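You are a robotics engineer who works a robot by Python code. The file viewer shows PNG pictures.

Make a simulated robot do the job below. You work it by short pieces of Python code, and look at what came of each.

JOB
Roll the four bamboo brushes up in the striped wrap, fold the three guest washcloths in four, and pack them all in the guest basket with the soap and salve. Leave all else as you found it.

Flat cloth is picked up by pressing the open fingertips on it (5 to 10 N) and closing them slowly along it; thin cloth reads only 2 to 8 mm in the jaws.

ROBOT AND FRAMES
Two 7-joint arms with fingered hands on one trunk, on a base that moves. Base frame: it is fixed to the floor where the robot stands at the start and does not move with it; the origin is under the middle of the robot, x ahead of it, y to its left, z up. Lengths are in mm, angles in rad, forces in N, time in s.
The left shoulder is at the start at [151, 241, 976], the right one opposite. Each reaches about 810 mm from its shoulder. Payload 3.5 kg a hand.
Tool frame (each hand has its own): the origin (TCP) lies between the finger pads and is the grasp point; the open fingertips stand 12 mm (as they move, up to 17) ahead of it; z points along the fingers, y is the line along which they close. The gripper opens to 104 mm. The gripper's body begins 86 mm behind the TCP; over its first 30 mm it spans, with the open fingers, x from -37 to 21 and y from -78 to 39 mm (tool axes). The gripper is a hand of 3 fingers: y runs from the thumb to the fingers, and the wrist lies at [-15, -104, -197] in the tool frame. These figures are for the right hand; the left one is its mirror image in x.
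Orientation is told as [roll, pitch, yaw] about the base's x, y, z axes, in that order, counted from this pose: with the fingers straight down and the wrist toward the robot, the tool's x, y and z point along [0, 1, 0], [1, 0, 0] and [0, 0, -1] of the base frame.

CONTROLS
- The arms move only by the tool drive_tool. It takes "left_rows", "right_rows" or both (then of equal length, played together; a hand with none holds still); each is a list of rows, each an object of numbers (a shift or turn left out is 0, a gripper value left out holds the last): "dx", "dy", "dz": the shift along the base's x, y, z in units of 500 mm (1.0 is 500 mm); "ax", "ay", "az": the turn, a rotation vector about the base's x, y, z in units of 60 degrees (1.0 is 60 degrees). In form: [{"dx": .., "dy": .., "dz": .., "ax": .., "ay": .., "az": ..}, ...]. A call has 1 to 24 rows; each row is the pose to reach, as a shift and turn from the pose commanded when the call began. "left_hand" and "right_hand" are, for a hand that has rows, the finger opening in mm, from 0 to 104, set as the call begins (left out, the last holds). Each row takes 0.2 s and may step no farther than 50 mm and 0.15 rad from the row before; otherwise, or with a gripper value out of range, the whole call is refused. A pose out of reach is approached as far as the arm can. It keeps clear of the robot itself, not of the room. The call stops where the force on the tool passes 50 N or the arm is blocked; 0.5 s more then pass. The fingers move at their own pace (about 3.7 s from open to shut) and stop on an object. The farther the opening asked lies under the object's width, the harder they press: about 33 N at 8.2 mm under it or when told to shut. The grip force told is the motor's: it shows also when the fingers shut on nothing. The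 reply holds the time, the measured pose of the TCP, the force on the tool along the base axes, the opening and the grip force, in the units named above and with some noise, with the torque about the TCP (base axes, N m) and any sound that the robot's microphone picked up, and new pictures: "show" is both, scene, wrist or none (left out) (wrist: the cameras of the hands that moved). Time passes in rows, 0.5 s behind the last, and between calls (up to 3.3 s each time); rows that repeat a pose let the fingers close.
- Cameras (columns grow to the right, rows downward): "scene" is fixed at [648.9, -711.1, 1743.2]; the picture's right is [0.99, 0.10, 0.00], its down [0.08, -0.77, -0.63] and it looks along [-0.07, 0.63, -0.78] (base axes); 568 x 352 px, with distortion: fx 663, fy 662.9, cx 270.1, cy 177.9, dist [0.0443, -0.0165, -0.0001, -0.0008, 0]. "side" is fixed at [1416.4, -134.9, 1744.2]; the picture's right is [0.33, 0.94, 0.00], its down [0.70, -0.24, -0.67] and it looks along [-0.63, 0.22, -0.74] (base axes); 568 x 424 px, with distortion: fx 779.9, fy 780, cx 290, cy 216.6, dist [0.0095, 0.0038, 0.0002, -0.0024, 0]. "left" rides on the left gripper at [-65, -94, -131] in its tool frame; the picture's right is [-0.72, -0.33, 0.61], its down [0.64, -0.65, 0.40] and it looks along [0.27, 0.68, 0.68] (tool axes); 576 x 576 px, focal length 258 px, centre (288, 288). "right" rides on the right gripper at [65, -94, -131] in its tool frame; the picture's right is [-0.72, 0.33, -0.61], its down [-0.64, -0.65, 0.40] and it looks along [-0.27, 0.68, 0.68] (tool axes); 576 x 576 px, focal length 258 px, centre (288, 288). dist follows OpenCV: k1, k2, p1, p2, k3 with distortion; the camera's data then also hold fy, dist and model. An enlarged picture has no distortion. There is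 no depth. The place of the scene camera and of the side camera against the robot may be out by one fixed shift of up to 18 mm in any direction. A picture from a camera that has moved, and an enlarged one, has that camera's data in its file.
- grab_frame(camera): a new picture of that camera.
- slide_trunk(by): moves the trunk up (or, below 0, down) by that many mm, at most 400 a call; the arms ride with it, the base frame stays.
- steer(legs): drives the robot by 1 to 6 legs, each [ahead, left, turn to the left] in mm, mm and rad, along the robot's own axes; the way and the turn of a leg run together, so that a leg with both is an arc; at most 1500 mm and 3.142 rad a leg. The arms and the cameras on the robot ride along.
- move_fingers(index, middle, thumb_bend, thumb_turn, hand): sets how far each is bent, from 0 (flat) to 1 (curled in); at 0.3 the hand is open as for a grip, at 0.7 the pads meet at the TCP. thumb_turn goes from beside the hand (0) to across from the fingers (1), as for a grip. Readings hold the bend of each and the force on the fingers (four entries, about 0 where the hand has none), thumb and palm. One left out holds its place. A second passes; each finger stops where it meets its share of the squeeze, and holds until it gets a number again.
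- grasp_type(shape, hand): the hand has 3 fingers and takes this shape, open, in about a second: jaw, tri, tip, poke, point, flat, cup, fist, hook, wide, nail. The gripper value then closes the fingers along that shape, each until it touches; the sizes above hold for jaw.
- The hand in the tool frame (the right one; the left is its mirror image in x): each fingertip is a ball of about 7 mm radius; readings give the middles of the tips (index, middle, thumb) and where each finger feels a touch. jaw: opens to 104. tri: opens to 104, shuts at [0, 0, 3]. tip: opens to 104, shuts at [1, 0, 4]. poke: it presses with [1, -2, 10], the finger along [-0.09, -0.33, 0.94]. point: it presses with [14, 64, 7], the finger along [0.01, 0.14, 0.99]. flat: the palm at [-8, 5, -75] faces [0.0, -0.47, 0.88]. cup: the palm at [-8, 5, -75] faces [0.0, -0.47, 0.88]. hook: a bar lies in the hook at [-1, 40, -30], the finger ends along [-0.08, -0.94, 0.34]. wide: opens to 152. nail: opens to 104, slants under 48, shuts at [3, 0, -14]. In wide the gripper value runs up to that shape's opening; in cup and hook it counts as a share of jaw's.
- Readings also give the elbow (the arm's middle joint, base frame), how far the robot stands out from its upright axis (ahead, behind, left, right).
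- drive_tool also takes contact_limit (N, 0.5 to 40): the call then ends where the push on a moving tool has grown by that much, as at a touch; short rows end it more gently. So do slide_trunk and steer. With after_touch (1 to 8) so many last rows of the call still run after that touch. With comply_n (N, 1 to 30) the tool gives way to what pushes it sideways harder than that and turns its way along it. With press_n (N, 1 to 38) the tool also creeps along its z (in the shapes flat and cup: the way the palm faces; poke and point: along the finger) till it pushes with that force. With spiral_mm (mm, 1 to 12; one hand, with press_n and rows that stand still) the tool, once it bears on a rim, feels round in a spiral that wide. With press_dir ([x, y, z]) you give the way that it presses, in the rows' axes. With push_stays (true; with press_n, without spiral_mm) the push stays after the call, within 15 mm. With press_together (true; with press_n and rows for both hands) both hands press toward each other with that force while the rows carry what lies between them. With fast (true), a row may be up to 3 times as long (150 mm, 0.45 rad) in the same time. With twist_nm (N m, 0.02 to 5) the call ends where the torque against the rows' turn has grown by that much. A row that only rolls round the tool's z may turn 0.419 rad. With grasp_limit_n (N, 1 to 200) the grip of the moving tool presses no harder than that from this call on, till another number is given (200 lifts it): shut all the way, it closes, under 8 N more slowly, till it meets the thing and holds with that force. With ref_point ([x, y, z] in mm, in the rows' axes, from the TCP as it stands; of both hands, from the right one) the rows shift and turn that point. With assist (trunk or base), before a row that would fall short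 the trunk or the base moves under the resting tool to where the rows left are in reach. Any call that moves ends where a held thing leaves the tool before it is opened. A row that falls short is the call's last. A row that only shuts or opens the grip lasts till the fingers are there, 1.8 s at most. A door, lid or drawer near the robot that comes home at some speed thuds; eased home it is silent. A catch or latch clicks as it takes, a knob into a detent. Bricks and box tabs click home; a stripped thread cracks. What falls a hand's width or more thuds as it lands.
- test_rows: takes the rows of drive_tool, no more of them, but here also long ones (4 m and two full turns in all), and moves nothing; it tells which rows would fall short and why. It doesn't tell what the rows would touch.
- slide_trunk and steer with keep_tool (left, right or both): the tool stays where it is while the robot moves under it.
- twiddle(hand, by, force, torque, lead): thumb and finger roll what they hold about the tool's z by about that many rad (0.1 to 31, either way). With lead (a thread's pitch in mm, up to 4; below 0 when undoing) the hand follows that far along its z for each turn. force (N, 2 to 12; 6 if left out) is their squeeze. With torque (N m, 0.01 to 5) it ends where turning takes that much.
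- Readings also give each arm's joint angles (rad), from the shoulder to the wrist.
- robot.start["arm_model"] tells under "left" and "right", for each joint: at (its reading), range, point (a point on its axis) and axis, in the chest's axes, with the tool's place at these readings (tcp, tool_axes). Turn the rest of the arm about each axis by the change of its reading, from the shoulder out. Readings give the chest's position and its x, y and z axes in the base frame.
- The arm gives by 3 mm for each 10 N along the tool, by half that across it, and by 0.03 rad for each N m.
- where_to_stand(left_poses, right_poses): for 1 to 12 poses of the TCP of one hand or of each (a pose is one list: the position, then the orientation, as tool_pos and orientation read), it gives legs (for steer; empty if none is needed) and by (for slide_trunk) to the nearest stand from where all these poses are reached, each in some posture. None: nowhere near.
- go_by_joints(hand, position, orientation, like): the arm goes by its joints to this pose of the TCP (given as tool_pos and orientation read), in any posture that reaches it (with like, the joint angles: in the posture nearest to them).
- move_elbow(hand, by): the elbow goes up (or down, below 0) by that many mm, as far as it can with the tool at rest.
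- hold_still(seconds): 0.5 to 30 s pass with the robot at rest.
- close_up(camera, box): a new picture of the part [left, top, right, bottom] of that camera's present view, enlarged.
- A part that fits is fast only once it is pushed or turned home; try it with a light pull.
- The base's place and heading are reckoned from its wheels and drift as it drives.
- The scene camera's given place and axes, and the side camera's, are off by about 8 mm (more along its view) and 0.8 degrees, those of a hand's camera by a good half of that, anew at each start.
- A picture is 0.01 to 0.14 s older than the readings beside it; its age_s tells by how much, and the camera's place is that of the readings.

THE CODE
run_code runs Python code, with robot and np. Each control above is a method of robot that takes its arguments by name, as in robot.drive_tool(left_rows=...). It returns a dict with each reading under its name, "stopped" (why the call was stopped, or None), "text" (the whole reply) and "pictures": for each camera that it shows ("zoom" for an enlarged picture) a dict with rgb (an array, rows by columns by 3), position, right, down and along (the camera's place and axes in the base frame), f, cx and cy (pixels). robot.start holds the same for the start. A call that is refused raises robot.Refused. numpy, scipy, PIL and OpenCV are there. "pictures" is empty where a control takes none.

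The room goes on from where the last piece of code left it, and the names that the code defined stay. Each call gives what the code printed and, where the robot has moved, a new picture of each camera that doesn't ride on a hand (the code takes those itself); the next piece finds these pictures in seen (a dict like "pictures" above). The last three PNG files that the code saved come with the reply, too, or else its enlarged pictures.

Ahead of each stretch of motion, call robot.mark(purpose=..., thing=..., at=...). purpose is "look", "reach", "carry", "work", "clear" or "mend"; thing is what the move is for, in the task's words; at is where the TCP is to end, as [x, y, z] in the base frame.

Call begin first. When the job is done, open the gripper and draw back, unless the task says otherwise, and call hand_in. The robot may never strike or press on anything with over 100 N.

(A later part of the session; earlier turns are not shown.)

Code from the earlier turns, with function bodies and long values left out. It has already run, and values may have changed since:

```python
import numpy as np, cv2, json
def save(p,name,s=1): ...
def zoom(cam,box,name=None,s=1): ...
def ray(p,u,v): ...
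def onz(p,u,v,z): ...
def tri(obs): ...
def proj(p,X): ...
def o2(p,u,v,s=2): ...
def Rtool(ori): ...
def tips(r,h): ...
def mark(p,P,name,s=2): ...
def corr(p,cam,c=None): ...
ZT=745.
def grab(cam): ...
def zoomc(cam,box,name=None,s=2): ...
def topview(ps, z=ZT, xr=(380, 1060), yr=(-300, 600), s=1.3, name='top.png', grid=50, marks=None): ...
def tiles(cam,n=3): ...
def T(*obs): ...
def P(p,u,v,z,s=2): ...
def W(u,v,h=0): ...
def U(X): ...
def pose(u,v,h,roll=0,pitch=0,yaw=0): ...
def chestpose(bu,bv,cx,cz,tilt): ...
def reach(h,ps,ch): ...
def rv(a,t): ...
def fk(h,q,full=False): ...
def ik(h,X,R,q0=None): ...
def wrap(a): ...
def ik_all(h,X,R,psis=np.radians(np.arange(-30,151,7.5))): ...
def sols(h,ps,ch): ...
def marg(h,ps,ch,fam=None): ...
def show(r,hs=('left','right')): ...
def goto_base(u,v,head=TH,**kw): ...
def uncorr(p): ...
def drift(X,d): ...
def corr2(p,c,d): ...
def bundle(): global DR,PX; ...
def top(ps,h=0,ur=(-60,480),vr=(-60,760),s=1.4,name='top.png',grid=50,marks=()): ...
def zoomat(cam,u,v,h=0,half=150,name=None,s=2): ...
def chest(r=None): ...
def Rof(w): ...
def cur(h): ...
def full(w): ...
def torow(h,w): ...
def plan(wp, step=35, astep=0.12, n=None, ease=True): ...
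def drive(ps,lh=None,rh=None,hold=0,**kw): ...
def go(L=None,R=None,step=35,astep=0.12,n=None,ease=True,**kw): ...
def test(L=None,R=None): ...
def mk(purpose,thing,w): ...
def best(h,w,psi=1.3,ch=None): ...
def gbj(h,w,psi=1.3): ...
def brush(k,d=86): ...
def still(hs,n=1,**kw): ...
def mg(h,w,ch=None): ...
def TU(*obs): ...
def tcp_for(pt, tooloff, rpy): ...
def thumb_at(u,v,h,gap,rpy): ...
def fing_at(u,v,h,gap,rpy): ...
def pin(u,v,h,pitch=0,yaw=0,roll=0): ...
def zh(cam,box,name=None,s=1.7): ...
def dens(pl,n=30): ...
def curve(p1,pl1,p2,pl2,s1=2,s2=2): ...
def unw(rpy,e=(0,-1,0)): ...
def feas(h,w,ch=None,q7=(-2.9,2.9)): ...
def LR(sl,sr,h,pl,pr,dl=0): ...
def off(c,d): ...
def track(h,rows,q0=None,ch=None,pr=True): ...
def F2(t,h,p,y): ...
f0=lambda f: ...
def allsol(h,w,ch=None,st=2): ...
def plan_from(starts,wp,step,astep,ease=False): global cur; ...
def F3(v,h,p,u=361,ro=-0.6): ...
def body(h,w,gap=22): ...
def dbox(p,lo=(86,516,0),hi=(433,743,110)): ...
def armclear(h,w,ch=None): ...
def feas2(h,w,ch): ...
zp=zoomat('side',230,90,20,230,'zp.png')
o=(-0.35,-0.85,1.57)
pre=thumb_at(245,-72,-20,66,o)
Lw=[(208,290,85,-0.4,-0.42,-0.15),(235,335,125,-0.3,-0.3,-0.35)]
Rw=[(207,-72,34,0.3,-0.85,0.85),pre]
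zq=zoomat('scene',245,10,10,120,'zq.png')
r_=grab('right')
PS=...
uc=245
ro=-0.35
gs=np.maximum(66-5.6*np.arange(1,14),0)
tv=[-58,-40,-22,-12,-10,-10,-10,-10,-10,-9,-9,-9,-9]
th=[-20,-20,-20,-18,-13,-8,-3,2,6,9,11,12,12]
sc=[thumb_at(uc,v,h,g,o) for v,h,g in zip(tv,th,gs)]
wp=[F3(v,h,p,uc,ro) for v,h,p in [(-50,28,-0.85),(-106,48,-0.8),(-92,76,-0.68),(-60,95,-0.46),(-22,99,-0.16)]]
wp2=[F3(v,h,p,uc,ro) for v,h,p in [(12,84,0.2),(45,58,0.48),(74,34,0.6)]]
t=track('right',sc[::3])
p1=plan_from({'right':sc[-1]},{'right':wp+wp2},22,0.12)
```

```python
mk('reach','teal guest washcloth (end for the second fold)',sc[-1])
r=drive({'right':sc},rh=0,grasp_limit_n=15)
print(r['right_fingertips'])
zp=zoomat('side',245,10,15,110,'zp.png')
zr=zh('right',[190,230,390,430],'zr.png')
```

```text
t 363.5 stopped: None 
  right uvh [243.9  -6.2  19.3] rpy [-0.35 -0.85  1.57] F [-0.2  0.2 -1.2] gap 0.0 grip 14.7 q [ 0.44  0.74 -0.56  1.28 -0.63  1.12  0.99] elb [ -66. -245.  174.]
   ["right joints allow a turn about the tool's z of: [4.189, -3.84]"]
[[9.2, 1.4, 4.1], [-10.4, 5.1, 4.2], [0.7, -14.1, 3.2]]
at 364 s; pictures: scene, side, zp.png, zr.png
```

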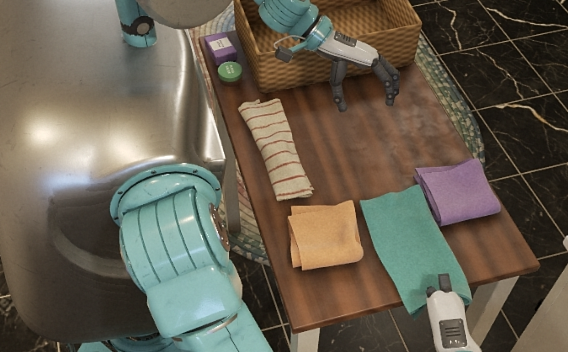

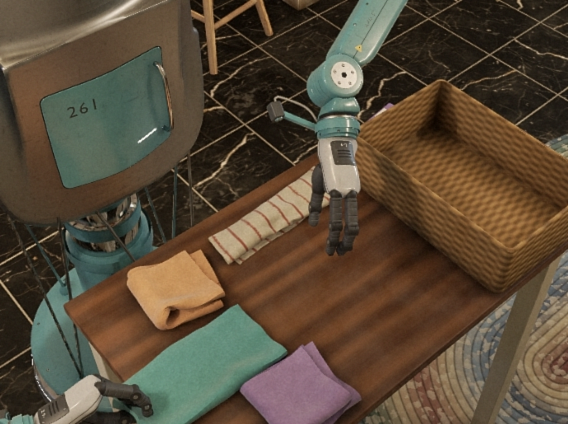

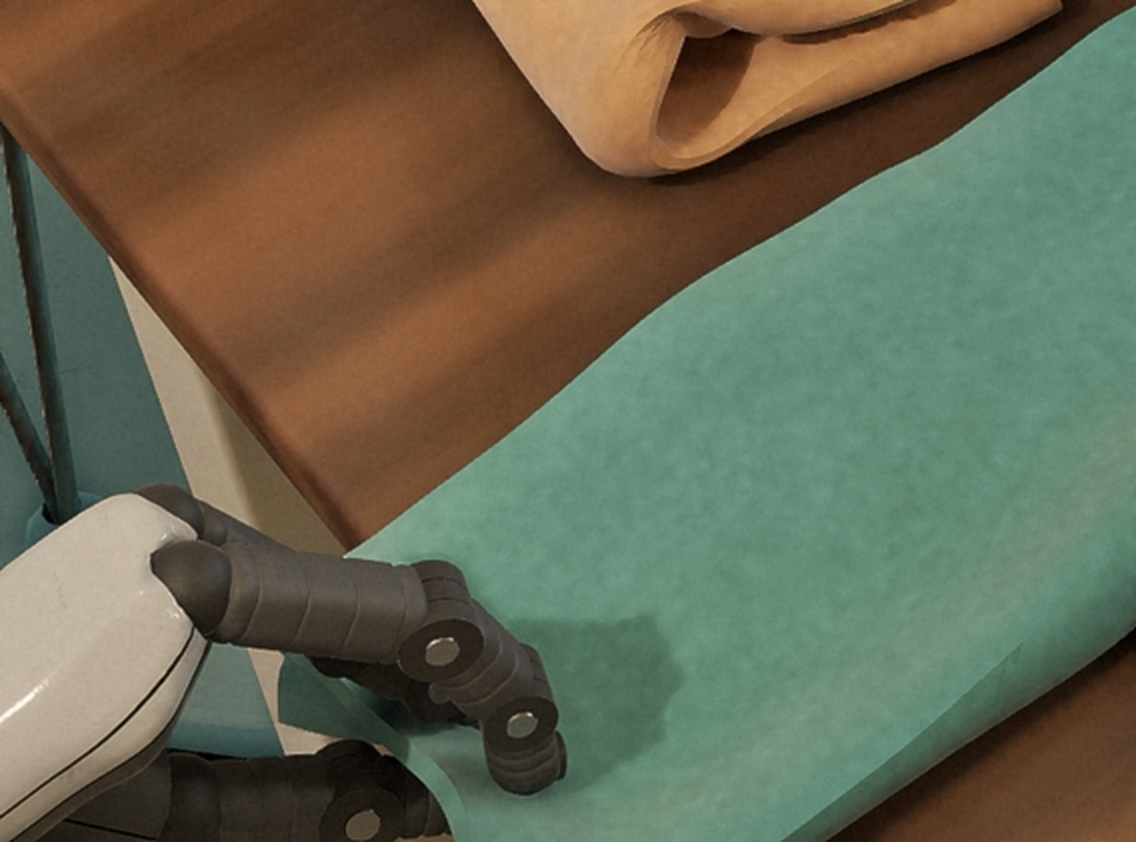

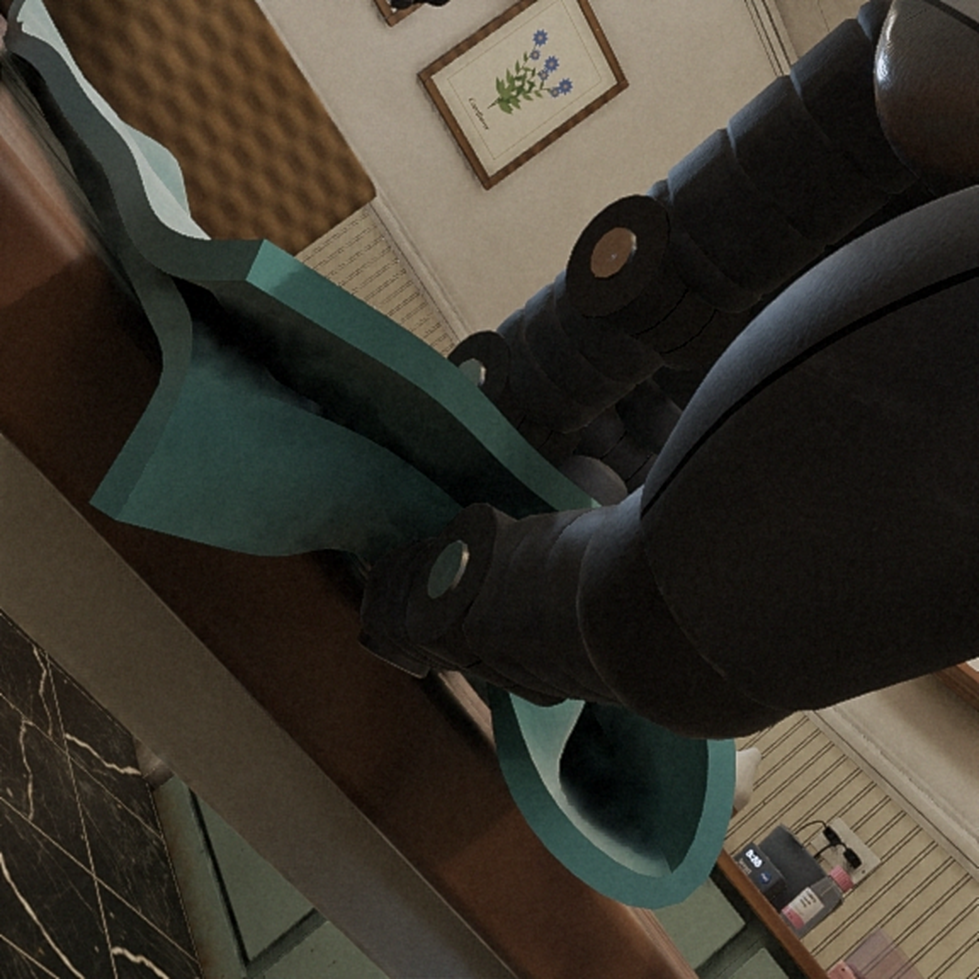

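```python
from PIL import Image
zr=zh('right',[240,310,340,410])
im=(255*(zr['rgb']/255.)**0.5).astype(np.uint8); Image.fromarray(im).resize((980,980),Image.LANCZOS).save('zr.png')
zp=zoomat('side',255,-15,10,70,'zp.png')
zq=zoomat('scene',245,-10,10,90,'zq.png')
print(r['right_finger forces'], [l for l in r['text'].split('\n') if 'touch' in l or 'feel' in l])
```

```text
[0.1, 0.0, 0.0, 0.1, 0.0, 0.0] []
at 364 s; pictures: zr.png, zp.png, zq.png
```

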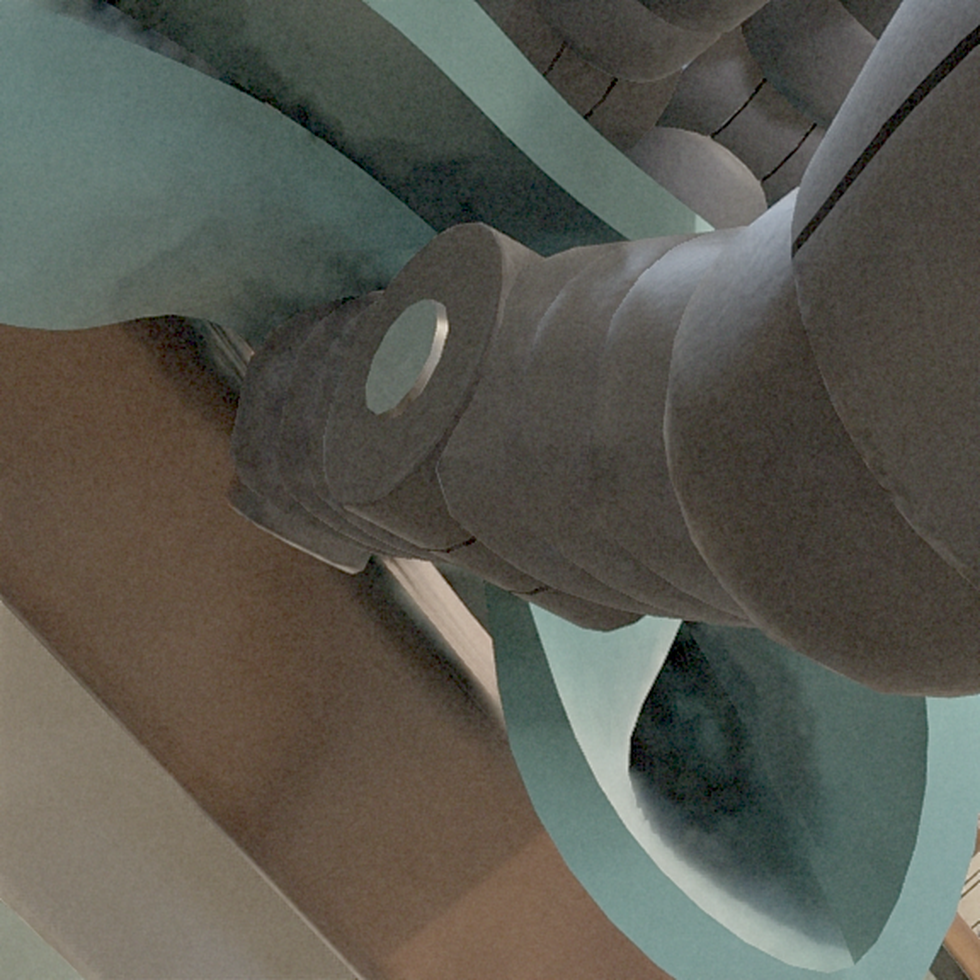

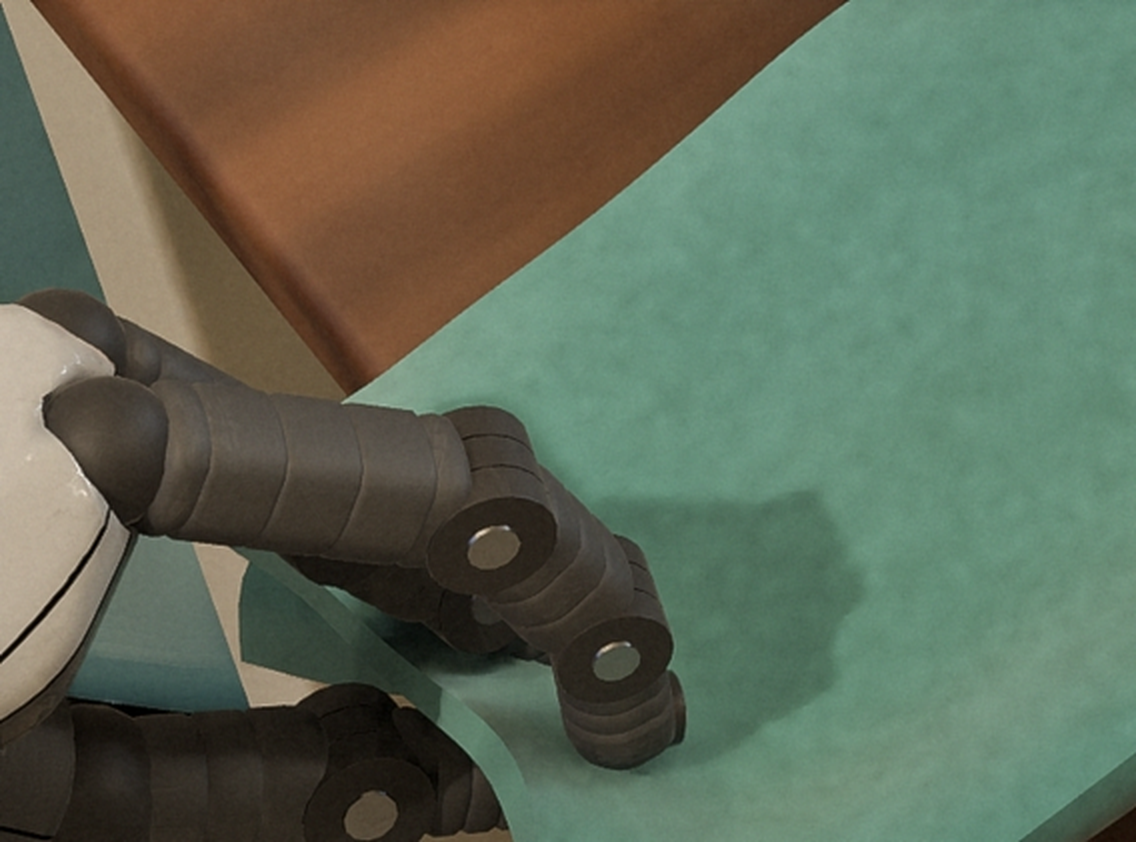

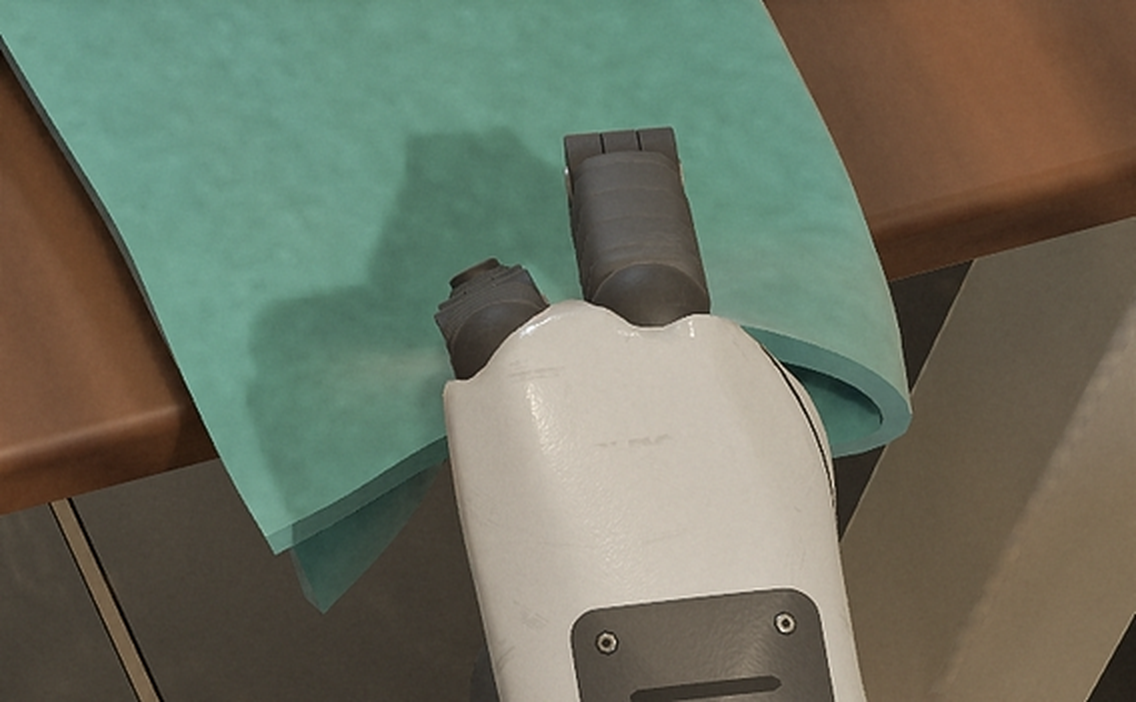

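```python
gs=np.minimum(5.6*np.arange(1,14),72)
tv=[-10,-12,-16,-24,-34,-45,-55,-62,-66,-67,-67,-66,-65]; th=[11,10,10,10,10,9,6,0,-8,-16,-23,-28,-30]
rows=[thumb_at(uc,v,h,g,o) for v,h,g in zip(tv,th,gs)]
mk('mend','teal guest washcloth (take both layers)',rows[-1])
r=drive({'right':rows},rh=72)
zr=zh('right',[170,230,370,430]); im=(255*(zr['rgb']/255.)**0.6).astype(np.uint8); Image.fromarray(im).resize((979,979),Image.LANCZOS).save('zr.png')
zq=zoomat('scene',245,-10,10,90,'zq.png')
zp=zoomat('side',245,0,10,100,'zp.png')
```

```text
t 366.5 stopped: None 
  right uvh [244.  -38.1   4.2] rpy [-0.35 -0.85  1.57] F [-0.4 -1.3 -1.5] gap 70.1 grip 0.1 q [ 0.47  0.74 -0.55  1.14 -0.62  1.23  0.94] elb [ -60. -245.  177.]
   ["right joints allow a turn about the tool's z of: [4.363, -3.84]"]
at 367 s; pictures: scene, side, zr.png, zq.png, zp.png
```

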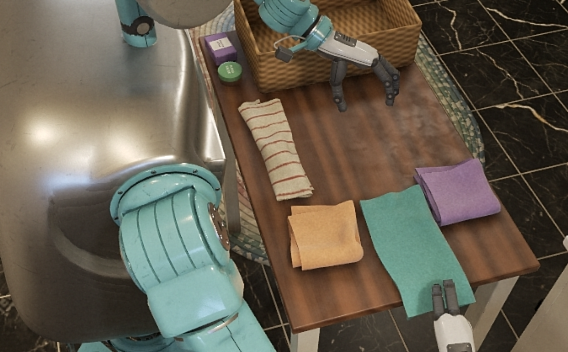

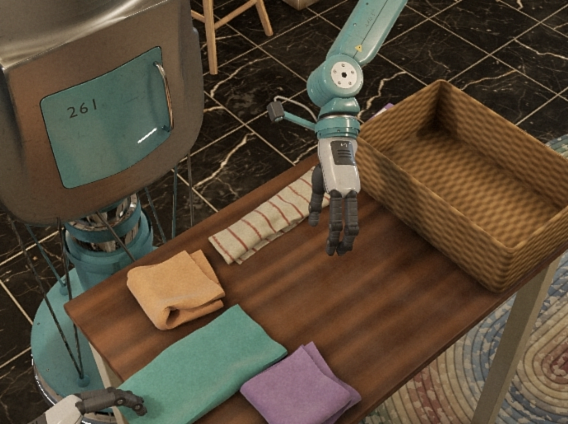

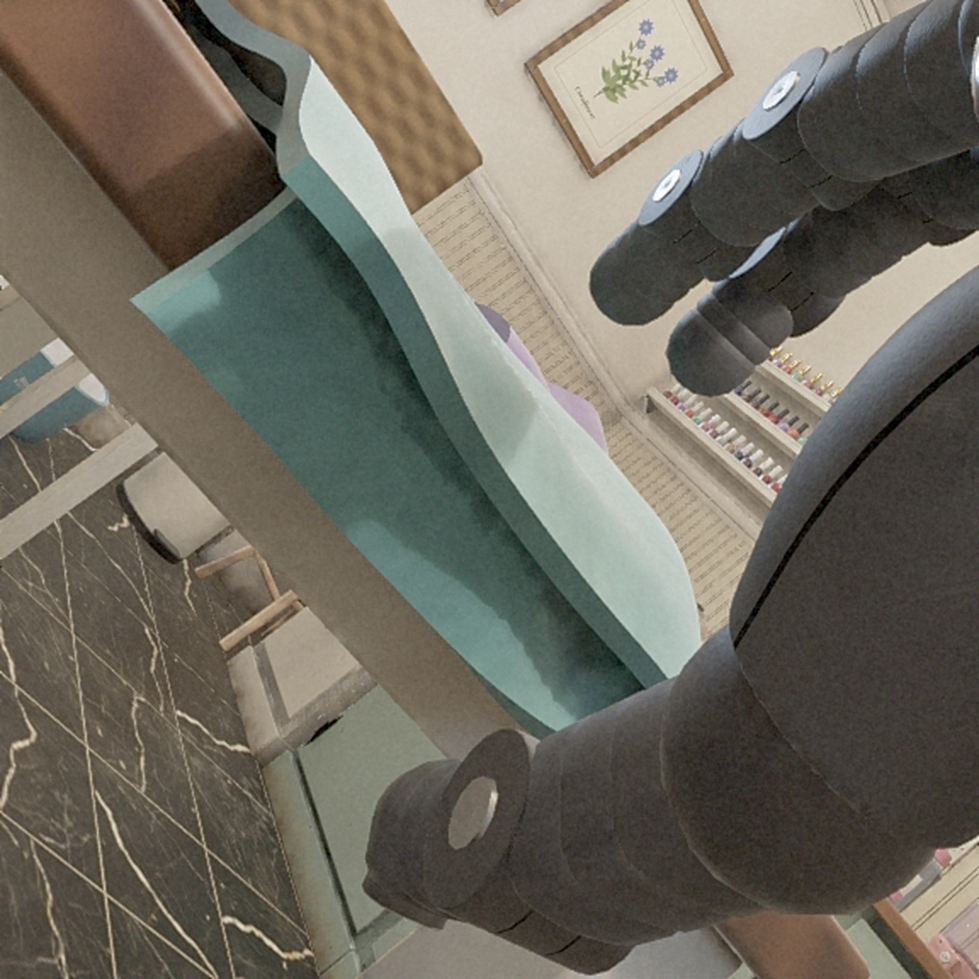

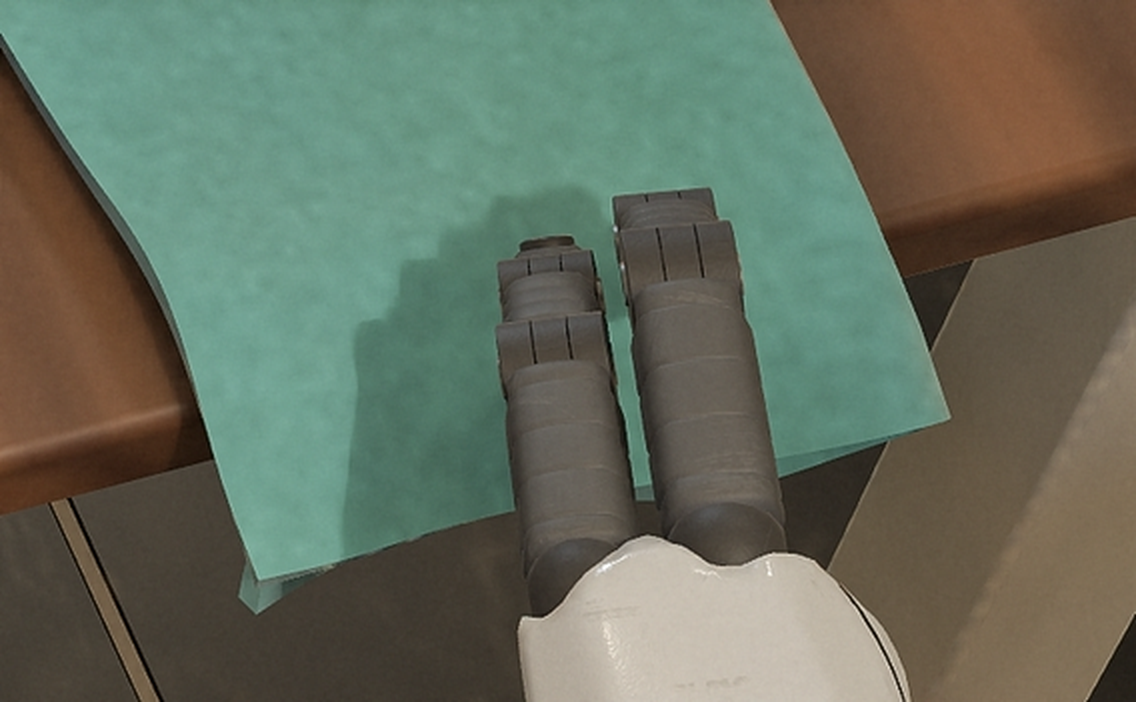

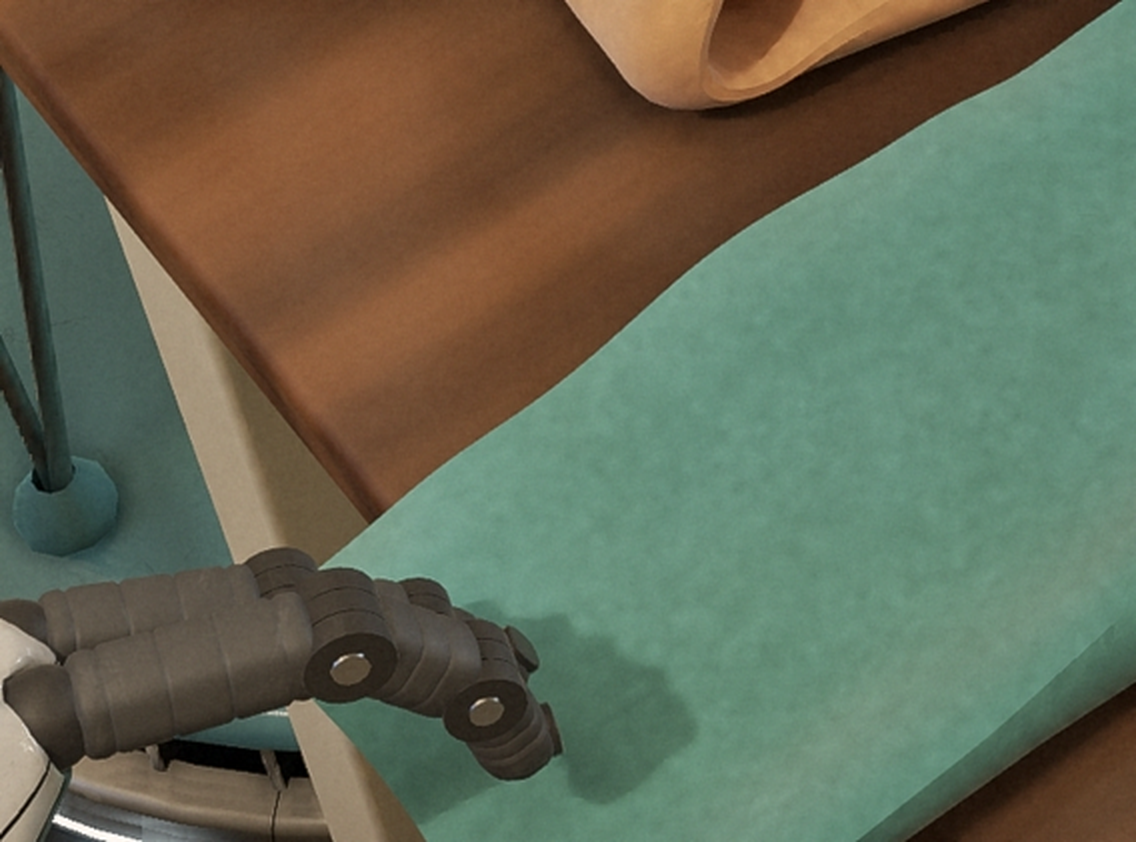

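```python
print('bot corner',TU((zr,140,308,1.7),(zq,250,607,2)),'top corner',TU((zr,298,165,1.7),(zq,257,578,2)))
hem=[(140,308),(200,375),(260,440),(330,520),(400,590),(470,665),(535,730)]
for px in hem:
    o_,d_=ray(*o2(zr,*px,1.7)); out=[]
    for v in (-12,-18,-24,-30):
        a=U(o_); b=U(o_+d_)-a; t=(v-a[1])/b[1]; X=a+t*b; out.append((X.round().tolist(),(proj(zq,W(*X))[0]*2).round().tolist()))
    print(px,out)
print(U(zr['position']))
```

```text
bot corner (array([191.1, -21.2, -25.5]), [0.2, 0.2]) top corner (array([185.7, -27.6,  -0.4]), [0.0, 0.0])
(140, 308) [([194.0, -12.0, -27.0], [242.0, 555.0]), ([192.0, -18.0, -26.0], [246.0, 588.0]), ([190.0, -24.0, -25.0], [249.0, 622.0]), ([188.0, -30.0, -24.0], [252.0, 656.0])]
(200, 375) [([206.0, -12.0, -27.0], [314.0, 536.0]), ([204.0, -18.0, -26.0], [315.0, 570.0]), ([201.0, -24.0, -25.0], [316.0, 604.0]), ([199.0, -30.0, -24.0], [317.0, 639.0])]
(260, 440) [([219.0, -12.0, -26.0], [389.0, 515.0]), ([216.0, -18.0, -25.0], [387.0, 550.0]), ([213.0, -24.0, -25.0], [386.0, 585.0]), ([210.0, -30.0, -24.0], [384.0, 620.0])]
(330, 520) [([236.0, -12.0, -26.0], [487.0, 489.0]), ([233.0, -18.0, -25.0], [482.0, 524.0]), ([229.0, -24.0, -25.0], [477.0, 560.0]), ([225.0, -30.0, -24.0], [473.0, 597.0])]
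(400, 590) [([254.0, -12.0, -25.0], [587.0, 460.0]), ([249.0, -18.0, -24.0], [579.0, 496.0]), ([245.0, -24.0, -24.0], [571.0, 533.0]), ([241.0, -30.0, -23.0], [563.0, 570.0])]
(470, 665) [([273.0, -12.0, -24.0], [700.0, 428.0]), ([268.0, -18.0, -24.0], [689.0, 466.0]), ([263.0, -24.0, -23.0], [677.0, 504.0]), ([258.0, -30.0, -22.0], [665.0, 542.0])]
(535, 730) [([293.0, -12.0, -23.0], [812.0, 396.0]), ([287.0, -18.0, -23.0], [797.0, 434.0]), ([281.0, -24.0, -22.0], [781.0, 473.0]), ([276.0, -30.0, -21.0], [765.0, 512.0])]
[ 139.83 -172.31   -4.77]
at 367 s; pictures: none, as the robot has not moved
```

```python
rows=[thumb_at(uc,v,h,71,o) for v,h in [(-54,-35),(-38,-38),(-22,-38),(-12,-38),(-9,-37)]]
mk('mend','teal guest washcloth (take both layers)',thumb_at(uc,-10,12,0,o))
r=drive({'right':rows})
gs=np.maximum(71-5.6*np.arange(1,8),34)
rows=[thumb_at(uc,v,h,g,o) for (v,h),g in zip([(-9,-33),(-12,-28),(-16,-22),(-19,-16),(-20,-10),(-19,-4),(-16,1)],gs)]
r=drive({'right':rows},rh=34)
zr=zh('right',[190,250,390,450]); im=(255*(zr['rgb']/255.)**0.6).astype(np.uint8); Image.fromarray(im).resize((979,979),Image.LANCZOS).save('zr.png')
```

```text
t 367.9 stopped: None 
  right uvh [244.   18.3  -1.9] rpy [-0.35 -0.85  1.57] F [ 0.1 -0.6 -2.2] gap 70.1 grip 0.0 q [ 0.46  0.68 -0.59  1.24 -0.66  1.09  0.96] elb [ -61. -230.  164.]
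   ["right joints allow a turn about the tool's z of: [4.189, -3.665]"]
t 369.6 stopped: None 
  right uvh [244.8  -2.7  21.3] rpy [-0.35 -0.85  1.57] F [-0.1 -0.6 -2. ] gap 35.2 grip 0.1 q [ 0.45  0.74 -0.57  1.3  -0.63  1.1   1.  ] elb [ -65. -246.  175.]
   ["right joints allow a turn about the tool's z of: [4.189, -3.84]"]
at 370 s; pictures: scene, side, zr.png
```

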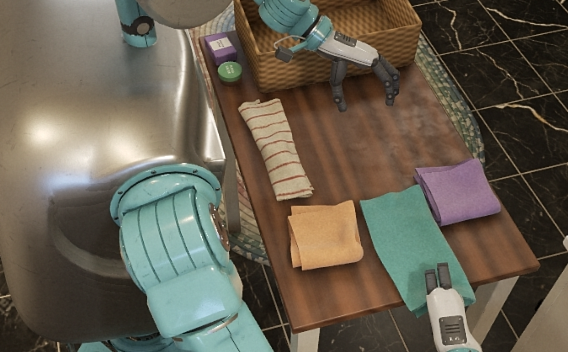

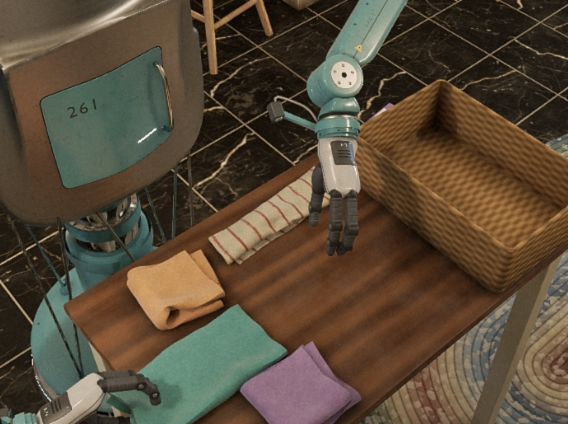

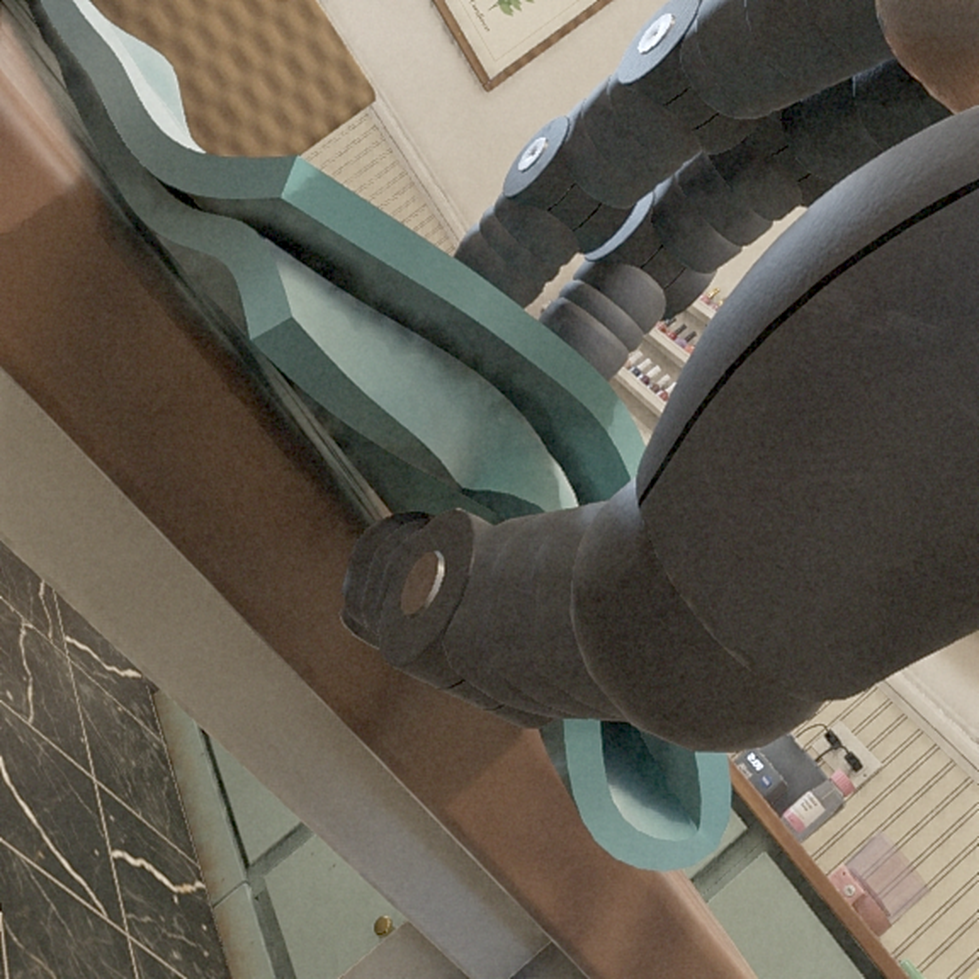

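```python
gs=np.maximum(35-5.6*np.arange(1,9),0)
rows=[thumb_at(uc,v,h,g,o) for (v,h),g in zip([(-16,4),(-16,7),(-16,9),(-15,11),(-15,12),(-15,12),(-15,12),(-15,12)],gs)]
r=drive({'right':rows},rh=0,grasp_limit_n=15)
print(r['right_fingertips'])
zr=zh('right',[190,250,390,450]); im=(255*(zr['rgb']/255.)**0.6).astype(np.uint8); Image.fromarray(im).resize((979,979),Image.LANCZOS).save('zr.png')
zq=zoomat('scene',245,90,10,200,'zq.png')
```

```text
t 371.7 stopped: None 
  right uvh [243.9 -10.7  19.9] rpy [-0.35 -0.85  1.57] F [ 0.3  0.1 -0.7] gap 0.0 grip 14.6 q [ 0.45  0.76 -0.56  1.28 -0.62  1.12  0.99] elb [ -66. -248.  178.]
   ["right joints allow a turn about the tool's z of: [4.189, -3.84]"]
[[6.3, 4.1, 4.3], [-10.7, 1.9, 4.0], [-1.0, -15.0, 4.0]]
at 372 s; pictures: scene, side, zr.png, zq.png
```

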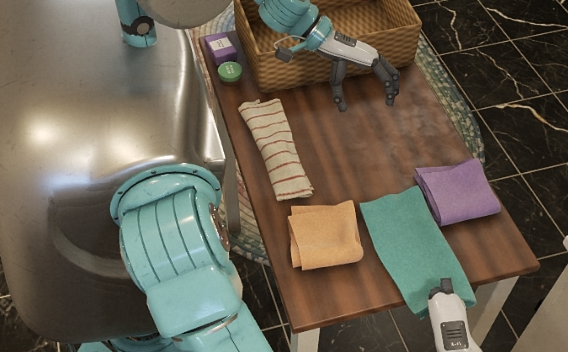

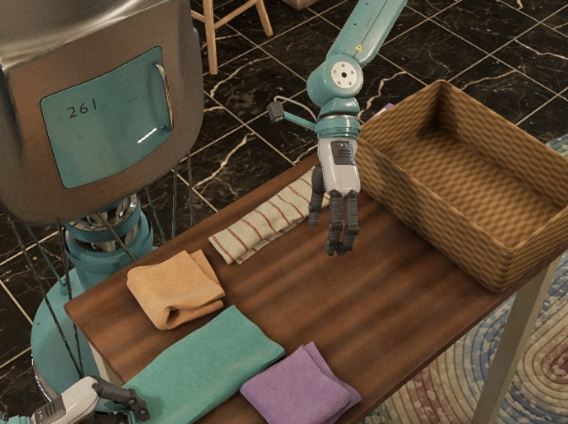

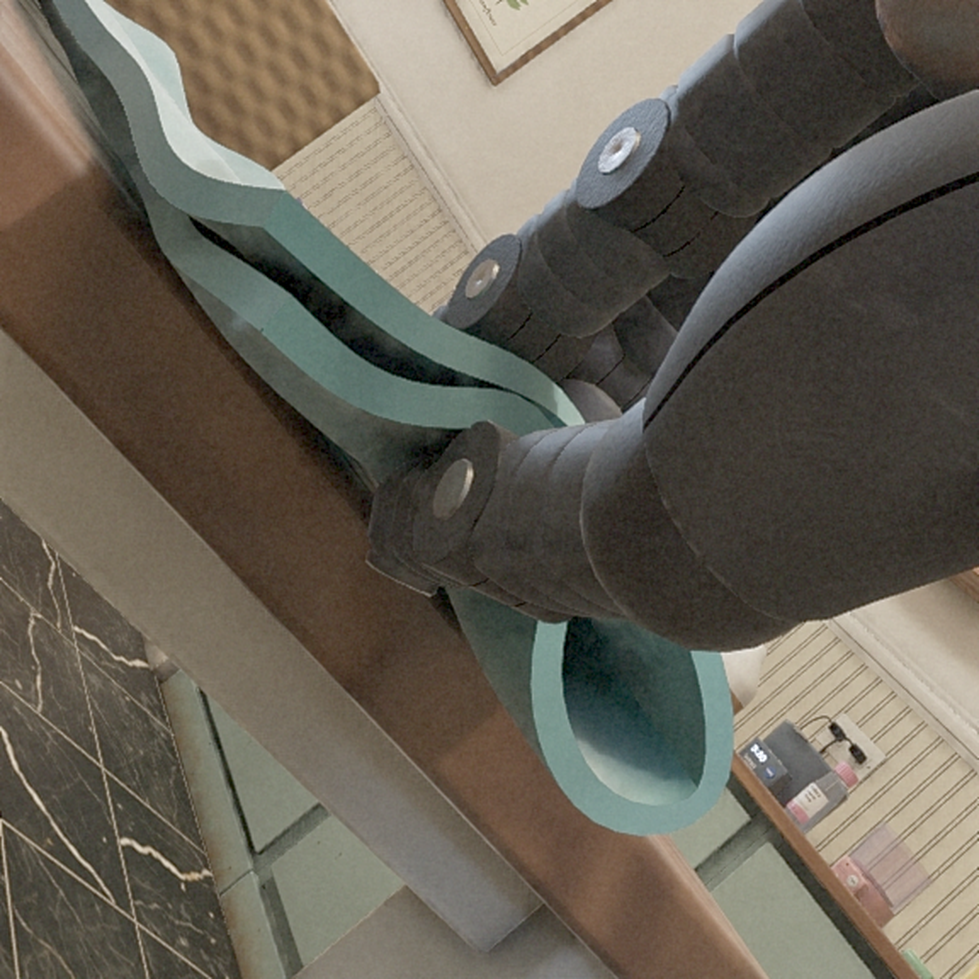

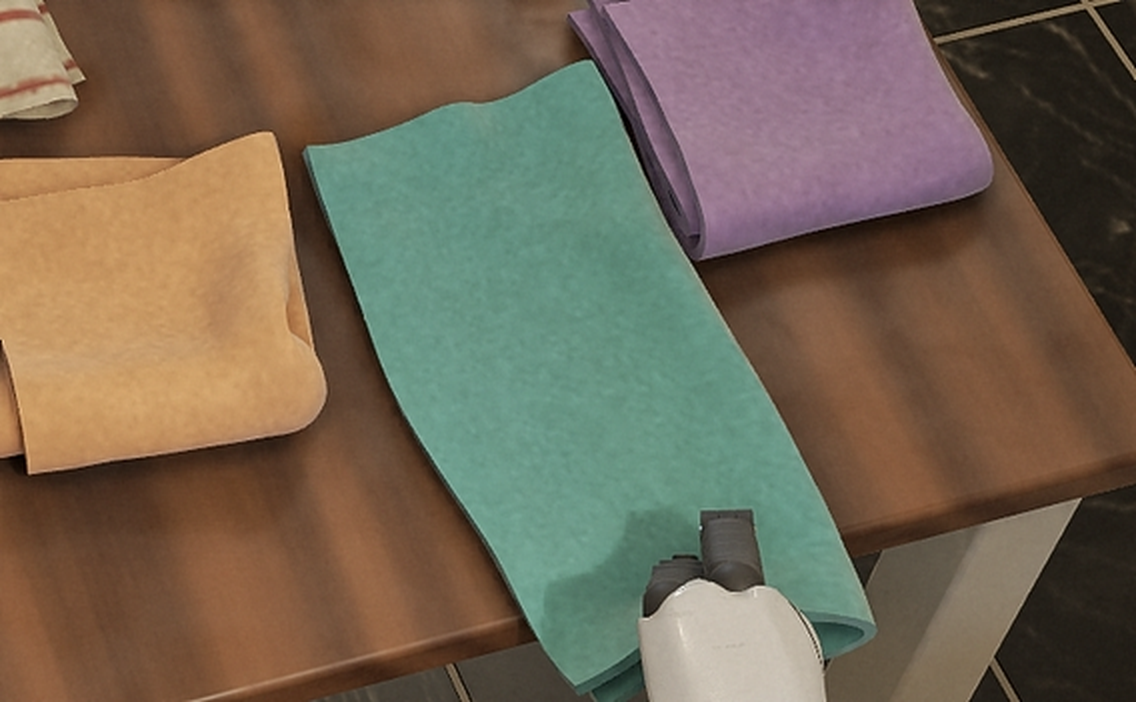

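```python
wp=[F3(v,h,p,uc,ro) for v,h,p in [(-52,31,-0.85),(-101,52,-0.8),(-88,78,-0.68),(-58,95,-0.46),(-20,99,-0.16)]]
mk('work','teal guest washcloth (second fold)',F3(76,34,0.6,uc,ro))
r=go(R=wp,step=17,astep=0.1)
zq=zoomat('scene',245,60,30,200,'zq.png')
zp=zoomat('side',245,60,30,180,'zp.png')
r_=grab('right'); save(r_,'r.png',1.6)
```

```text
t 375.4 stopped: None 
  right uvh [243.3 -18.6 102.4] rpy [-0.35 -0.16  1.57] F [ 0.2 -0.6  0.4] gap 0.0 grip 15.4 q [ 0.84  1.1  -0.85  1.96 -1.45  0.85  2.  ] elb [ -40. -312.  281.]
   ["right joints allow a turn about the tool's z of: [0.524, -4.189]"]
at 376 s; pictures: scene, side, zq.png, zp.png, r.png
```

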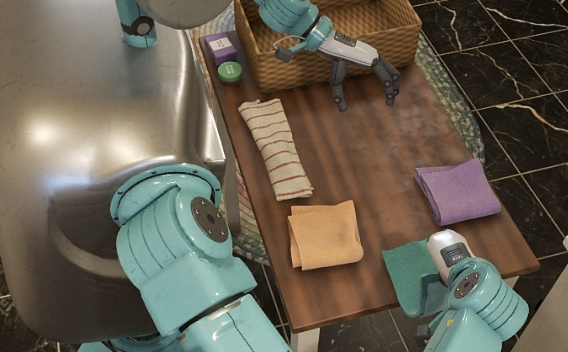

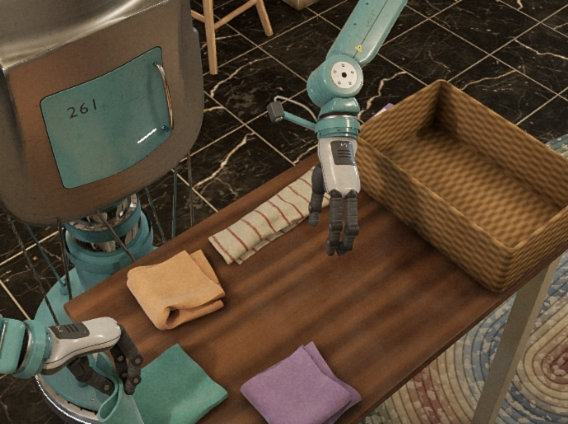

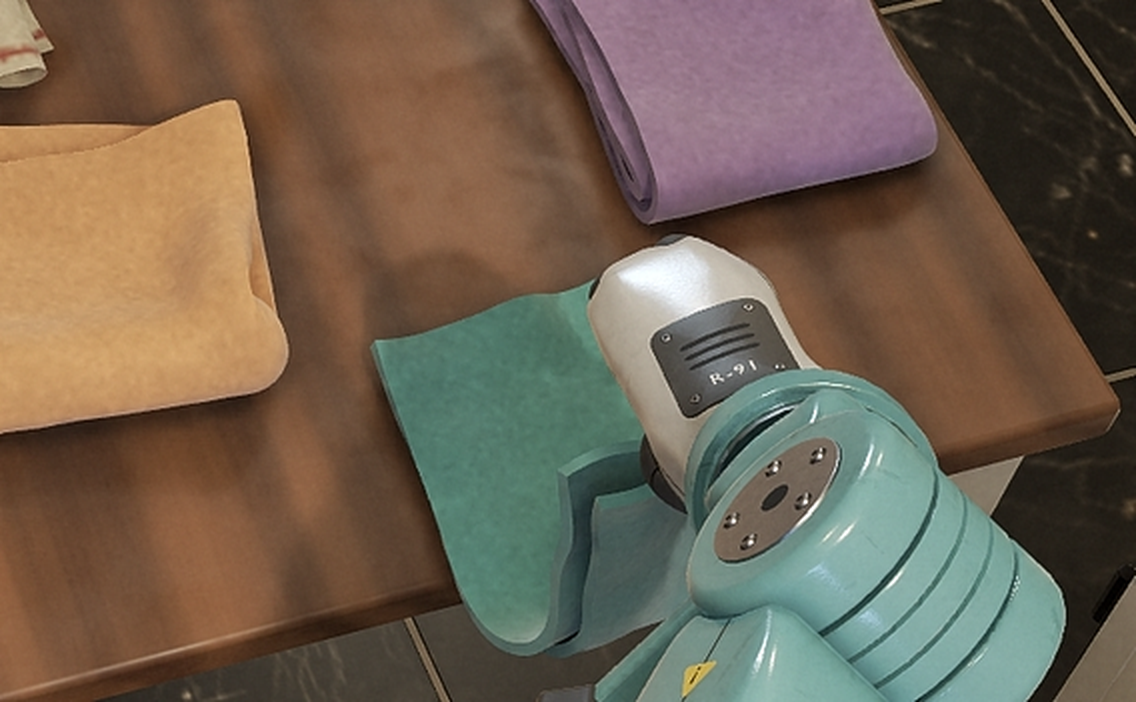

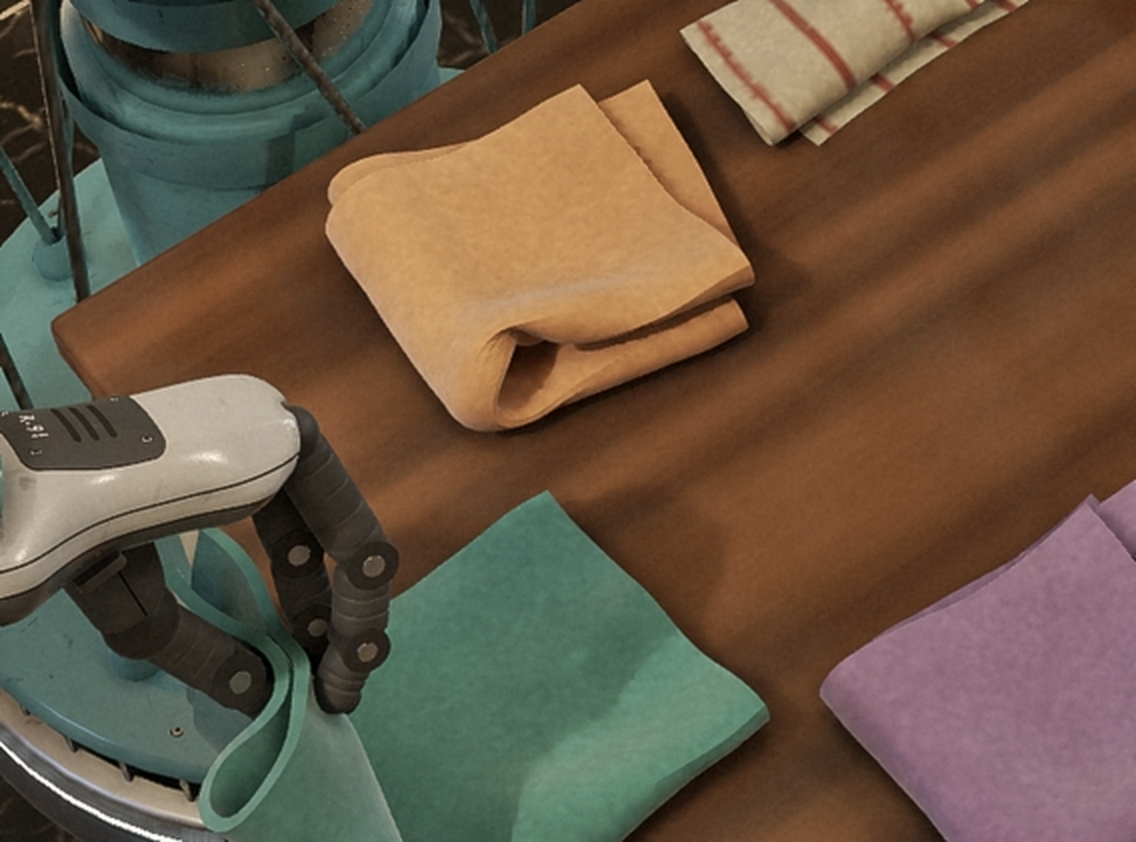

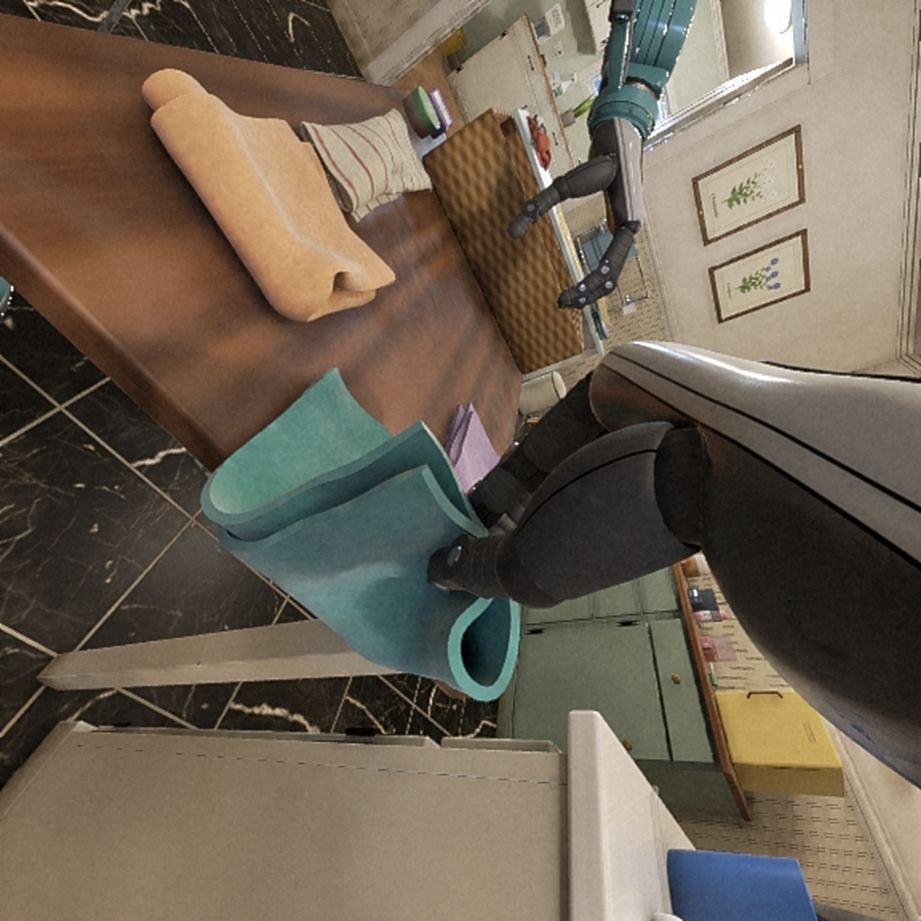

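```python
print('near',TU((zq,376,341,2),(zp,547,491,2),(r_,336,368,1.6)))
print('far',U(P(zp,768,716,ZT+14,2)))
print('held near corner inner',TU((zq,562,470,2),(r_,421,421,1.6)))
print('held near corner outer',TU((zq,595,497,2),(r_,426,465,1.6)))
print('held spine',TU((zp,212,828,2),(r_,485,698,1.6)))
```

```text
near (array([185. ,  91.2,  16. ]), [0.3, 0.2, 0.3])
far [299.36  97.01  14.  ]
held near corner inner (array([187.6, -25. , 117.7]), [1.2, 1.2])
held near corner outer (array([194.8, -36.9, 117.9]), [0.1, 0.1])
held spine (array([269.6, -71. , 106.1]), [0.7, 0.7])
at 376 s; pictures: none, as the robot has not moved
```

```python
wp2=[F3(v,h,p,243,ro) for v,h,p in [(14,86,0.2),(48,61,0.46),(77,36,0.6)]]
r=go(R=wp2,step=14,astep=0.09)
w=cur('right'); oo=(ro,0.6,1.57)
f_=U(W(*w[:3])+Rof(w)@np.array([0,5,4])); print(f_)
zp0=zoomat('side',245,50,20,130,'zp0.png')
```

```text
t 378.7 stopped: None 
  right uvh [242.4  80.9  38.4] rpy [-0.35  0.6   1.57] F [ 0.  -0.2  1.1] gap 0.0 grip 15.3 q [ 1.14  0.44 -1.3   1.85 -2.35  1.54  2.64] elb [  87. -158.  235.]
   ["right joints allow a turn about the tool's z of: [0.524, -6.109]"]
[243.82  82.94  32.48]
at 379 s; pictures: scene, side, zp0.png
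```

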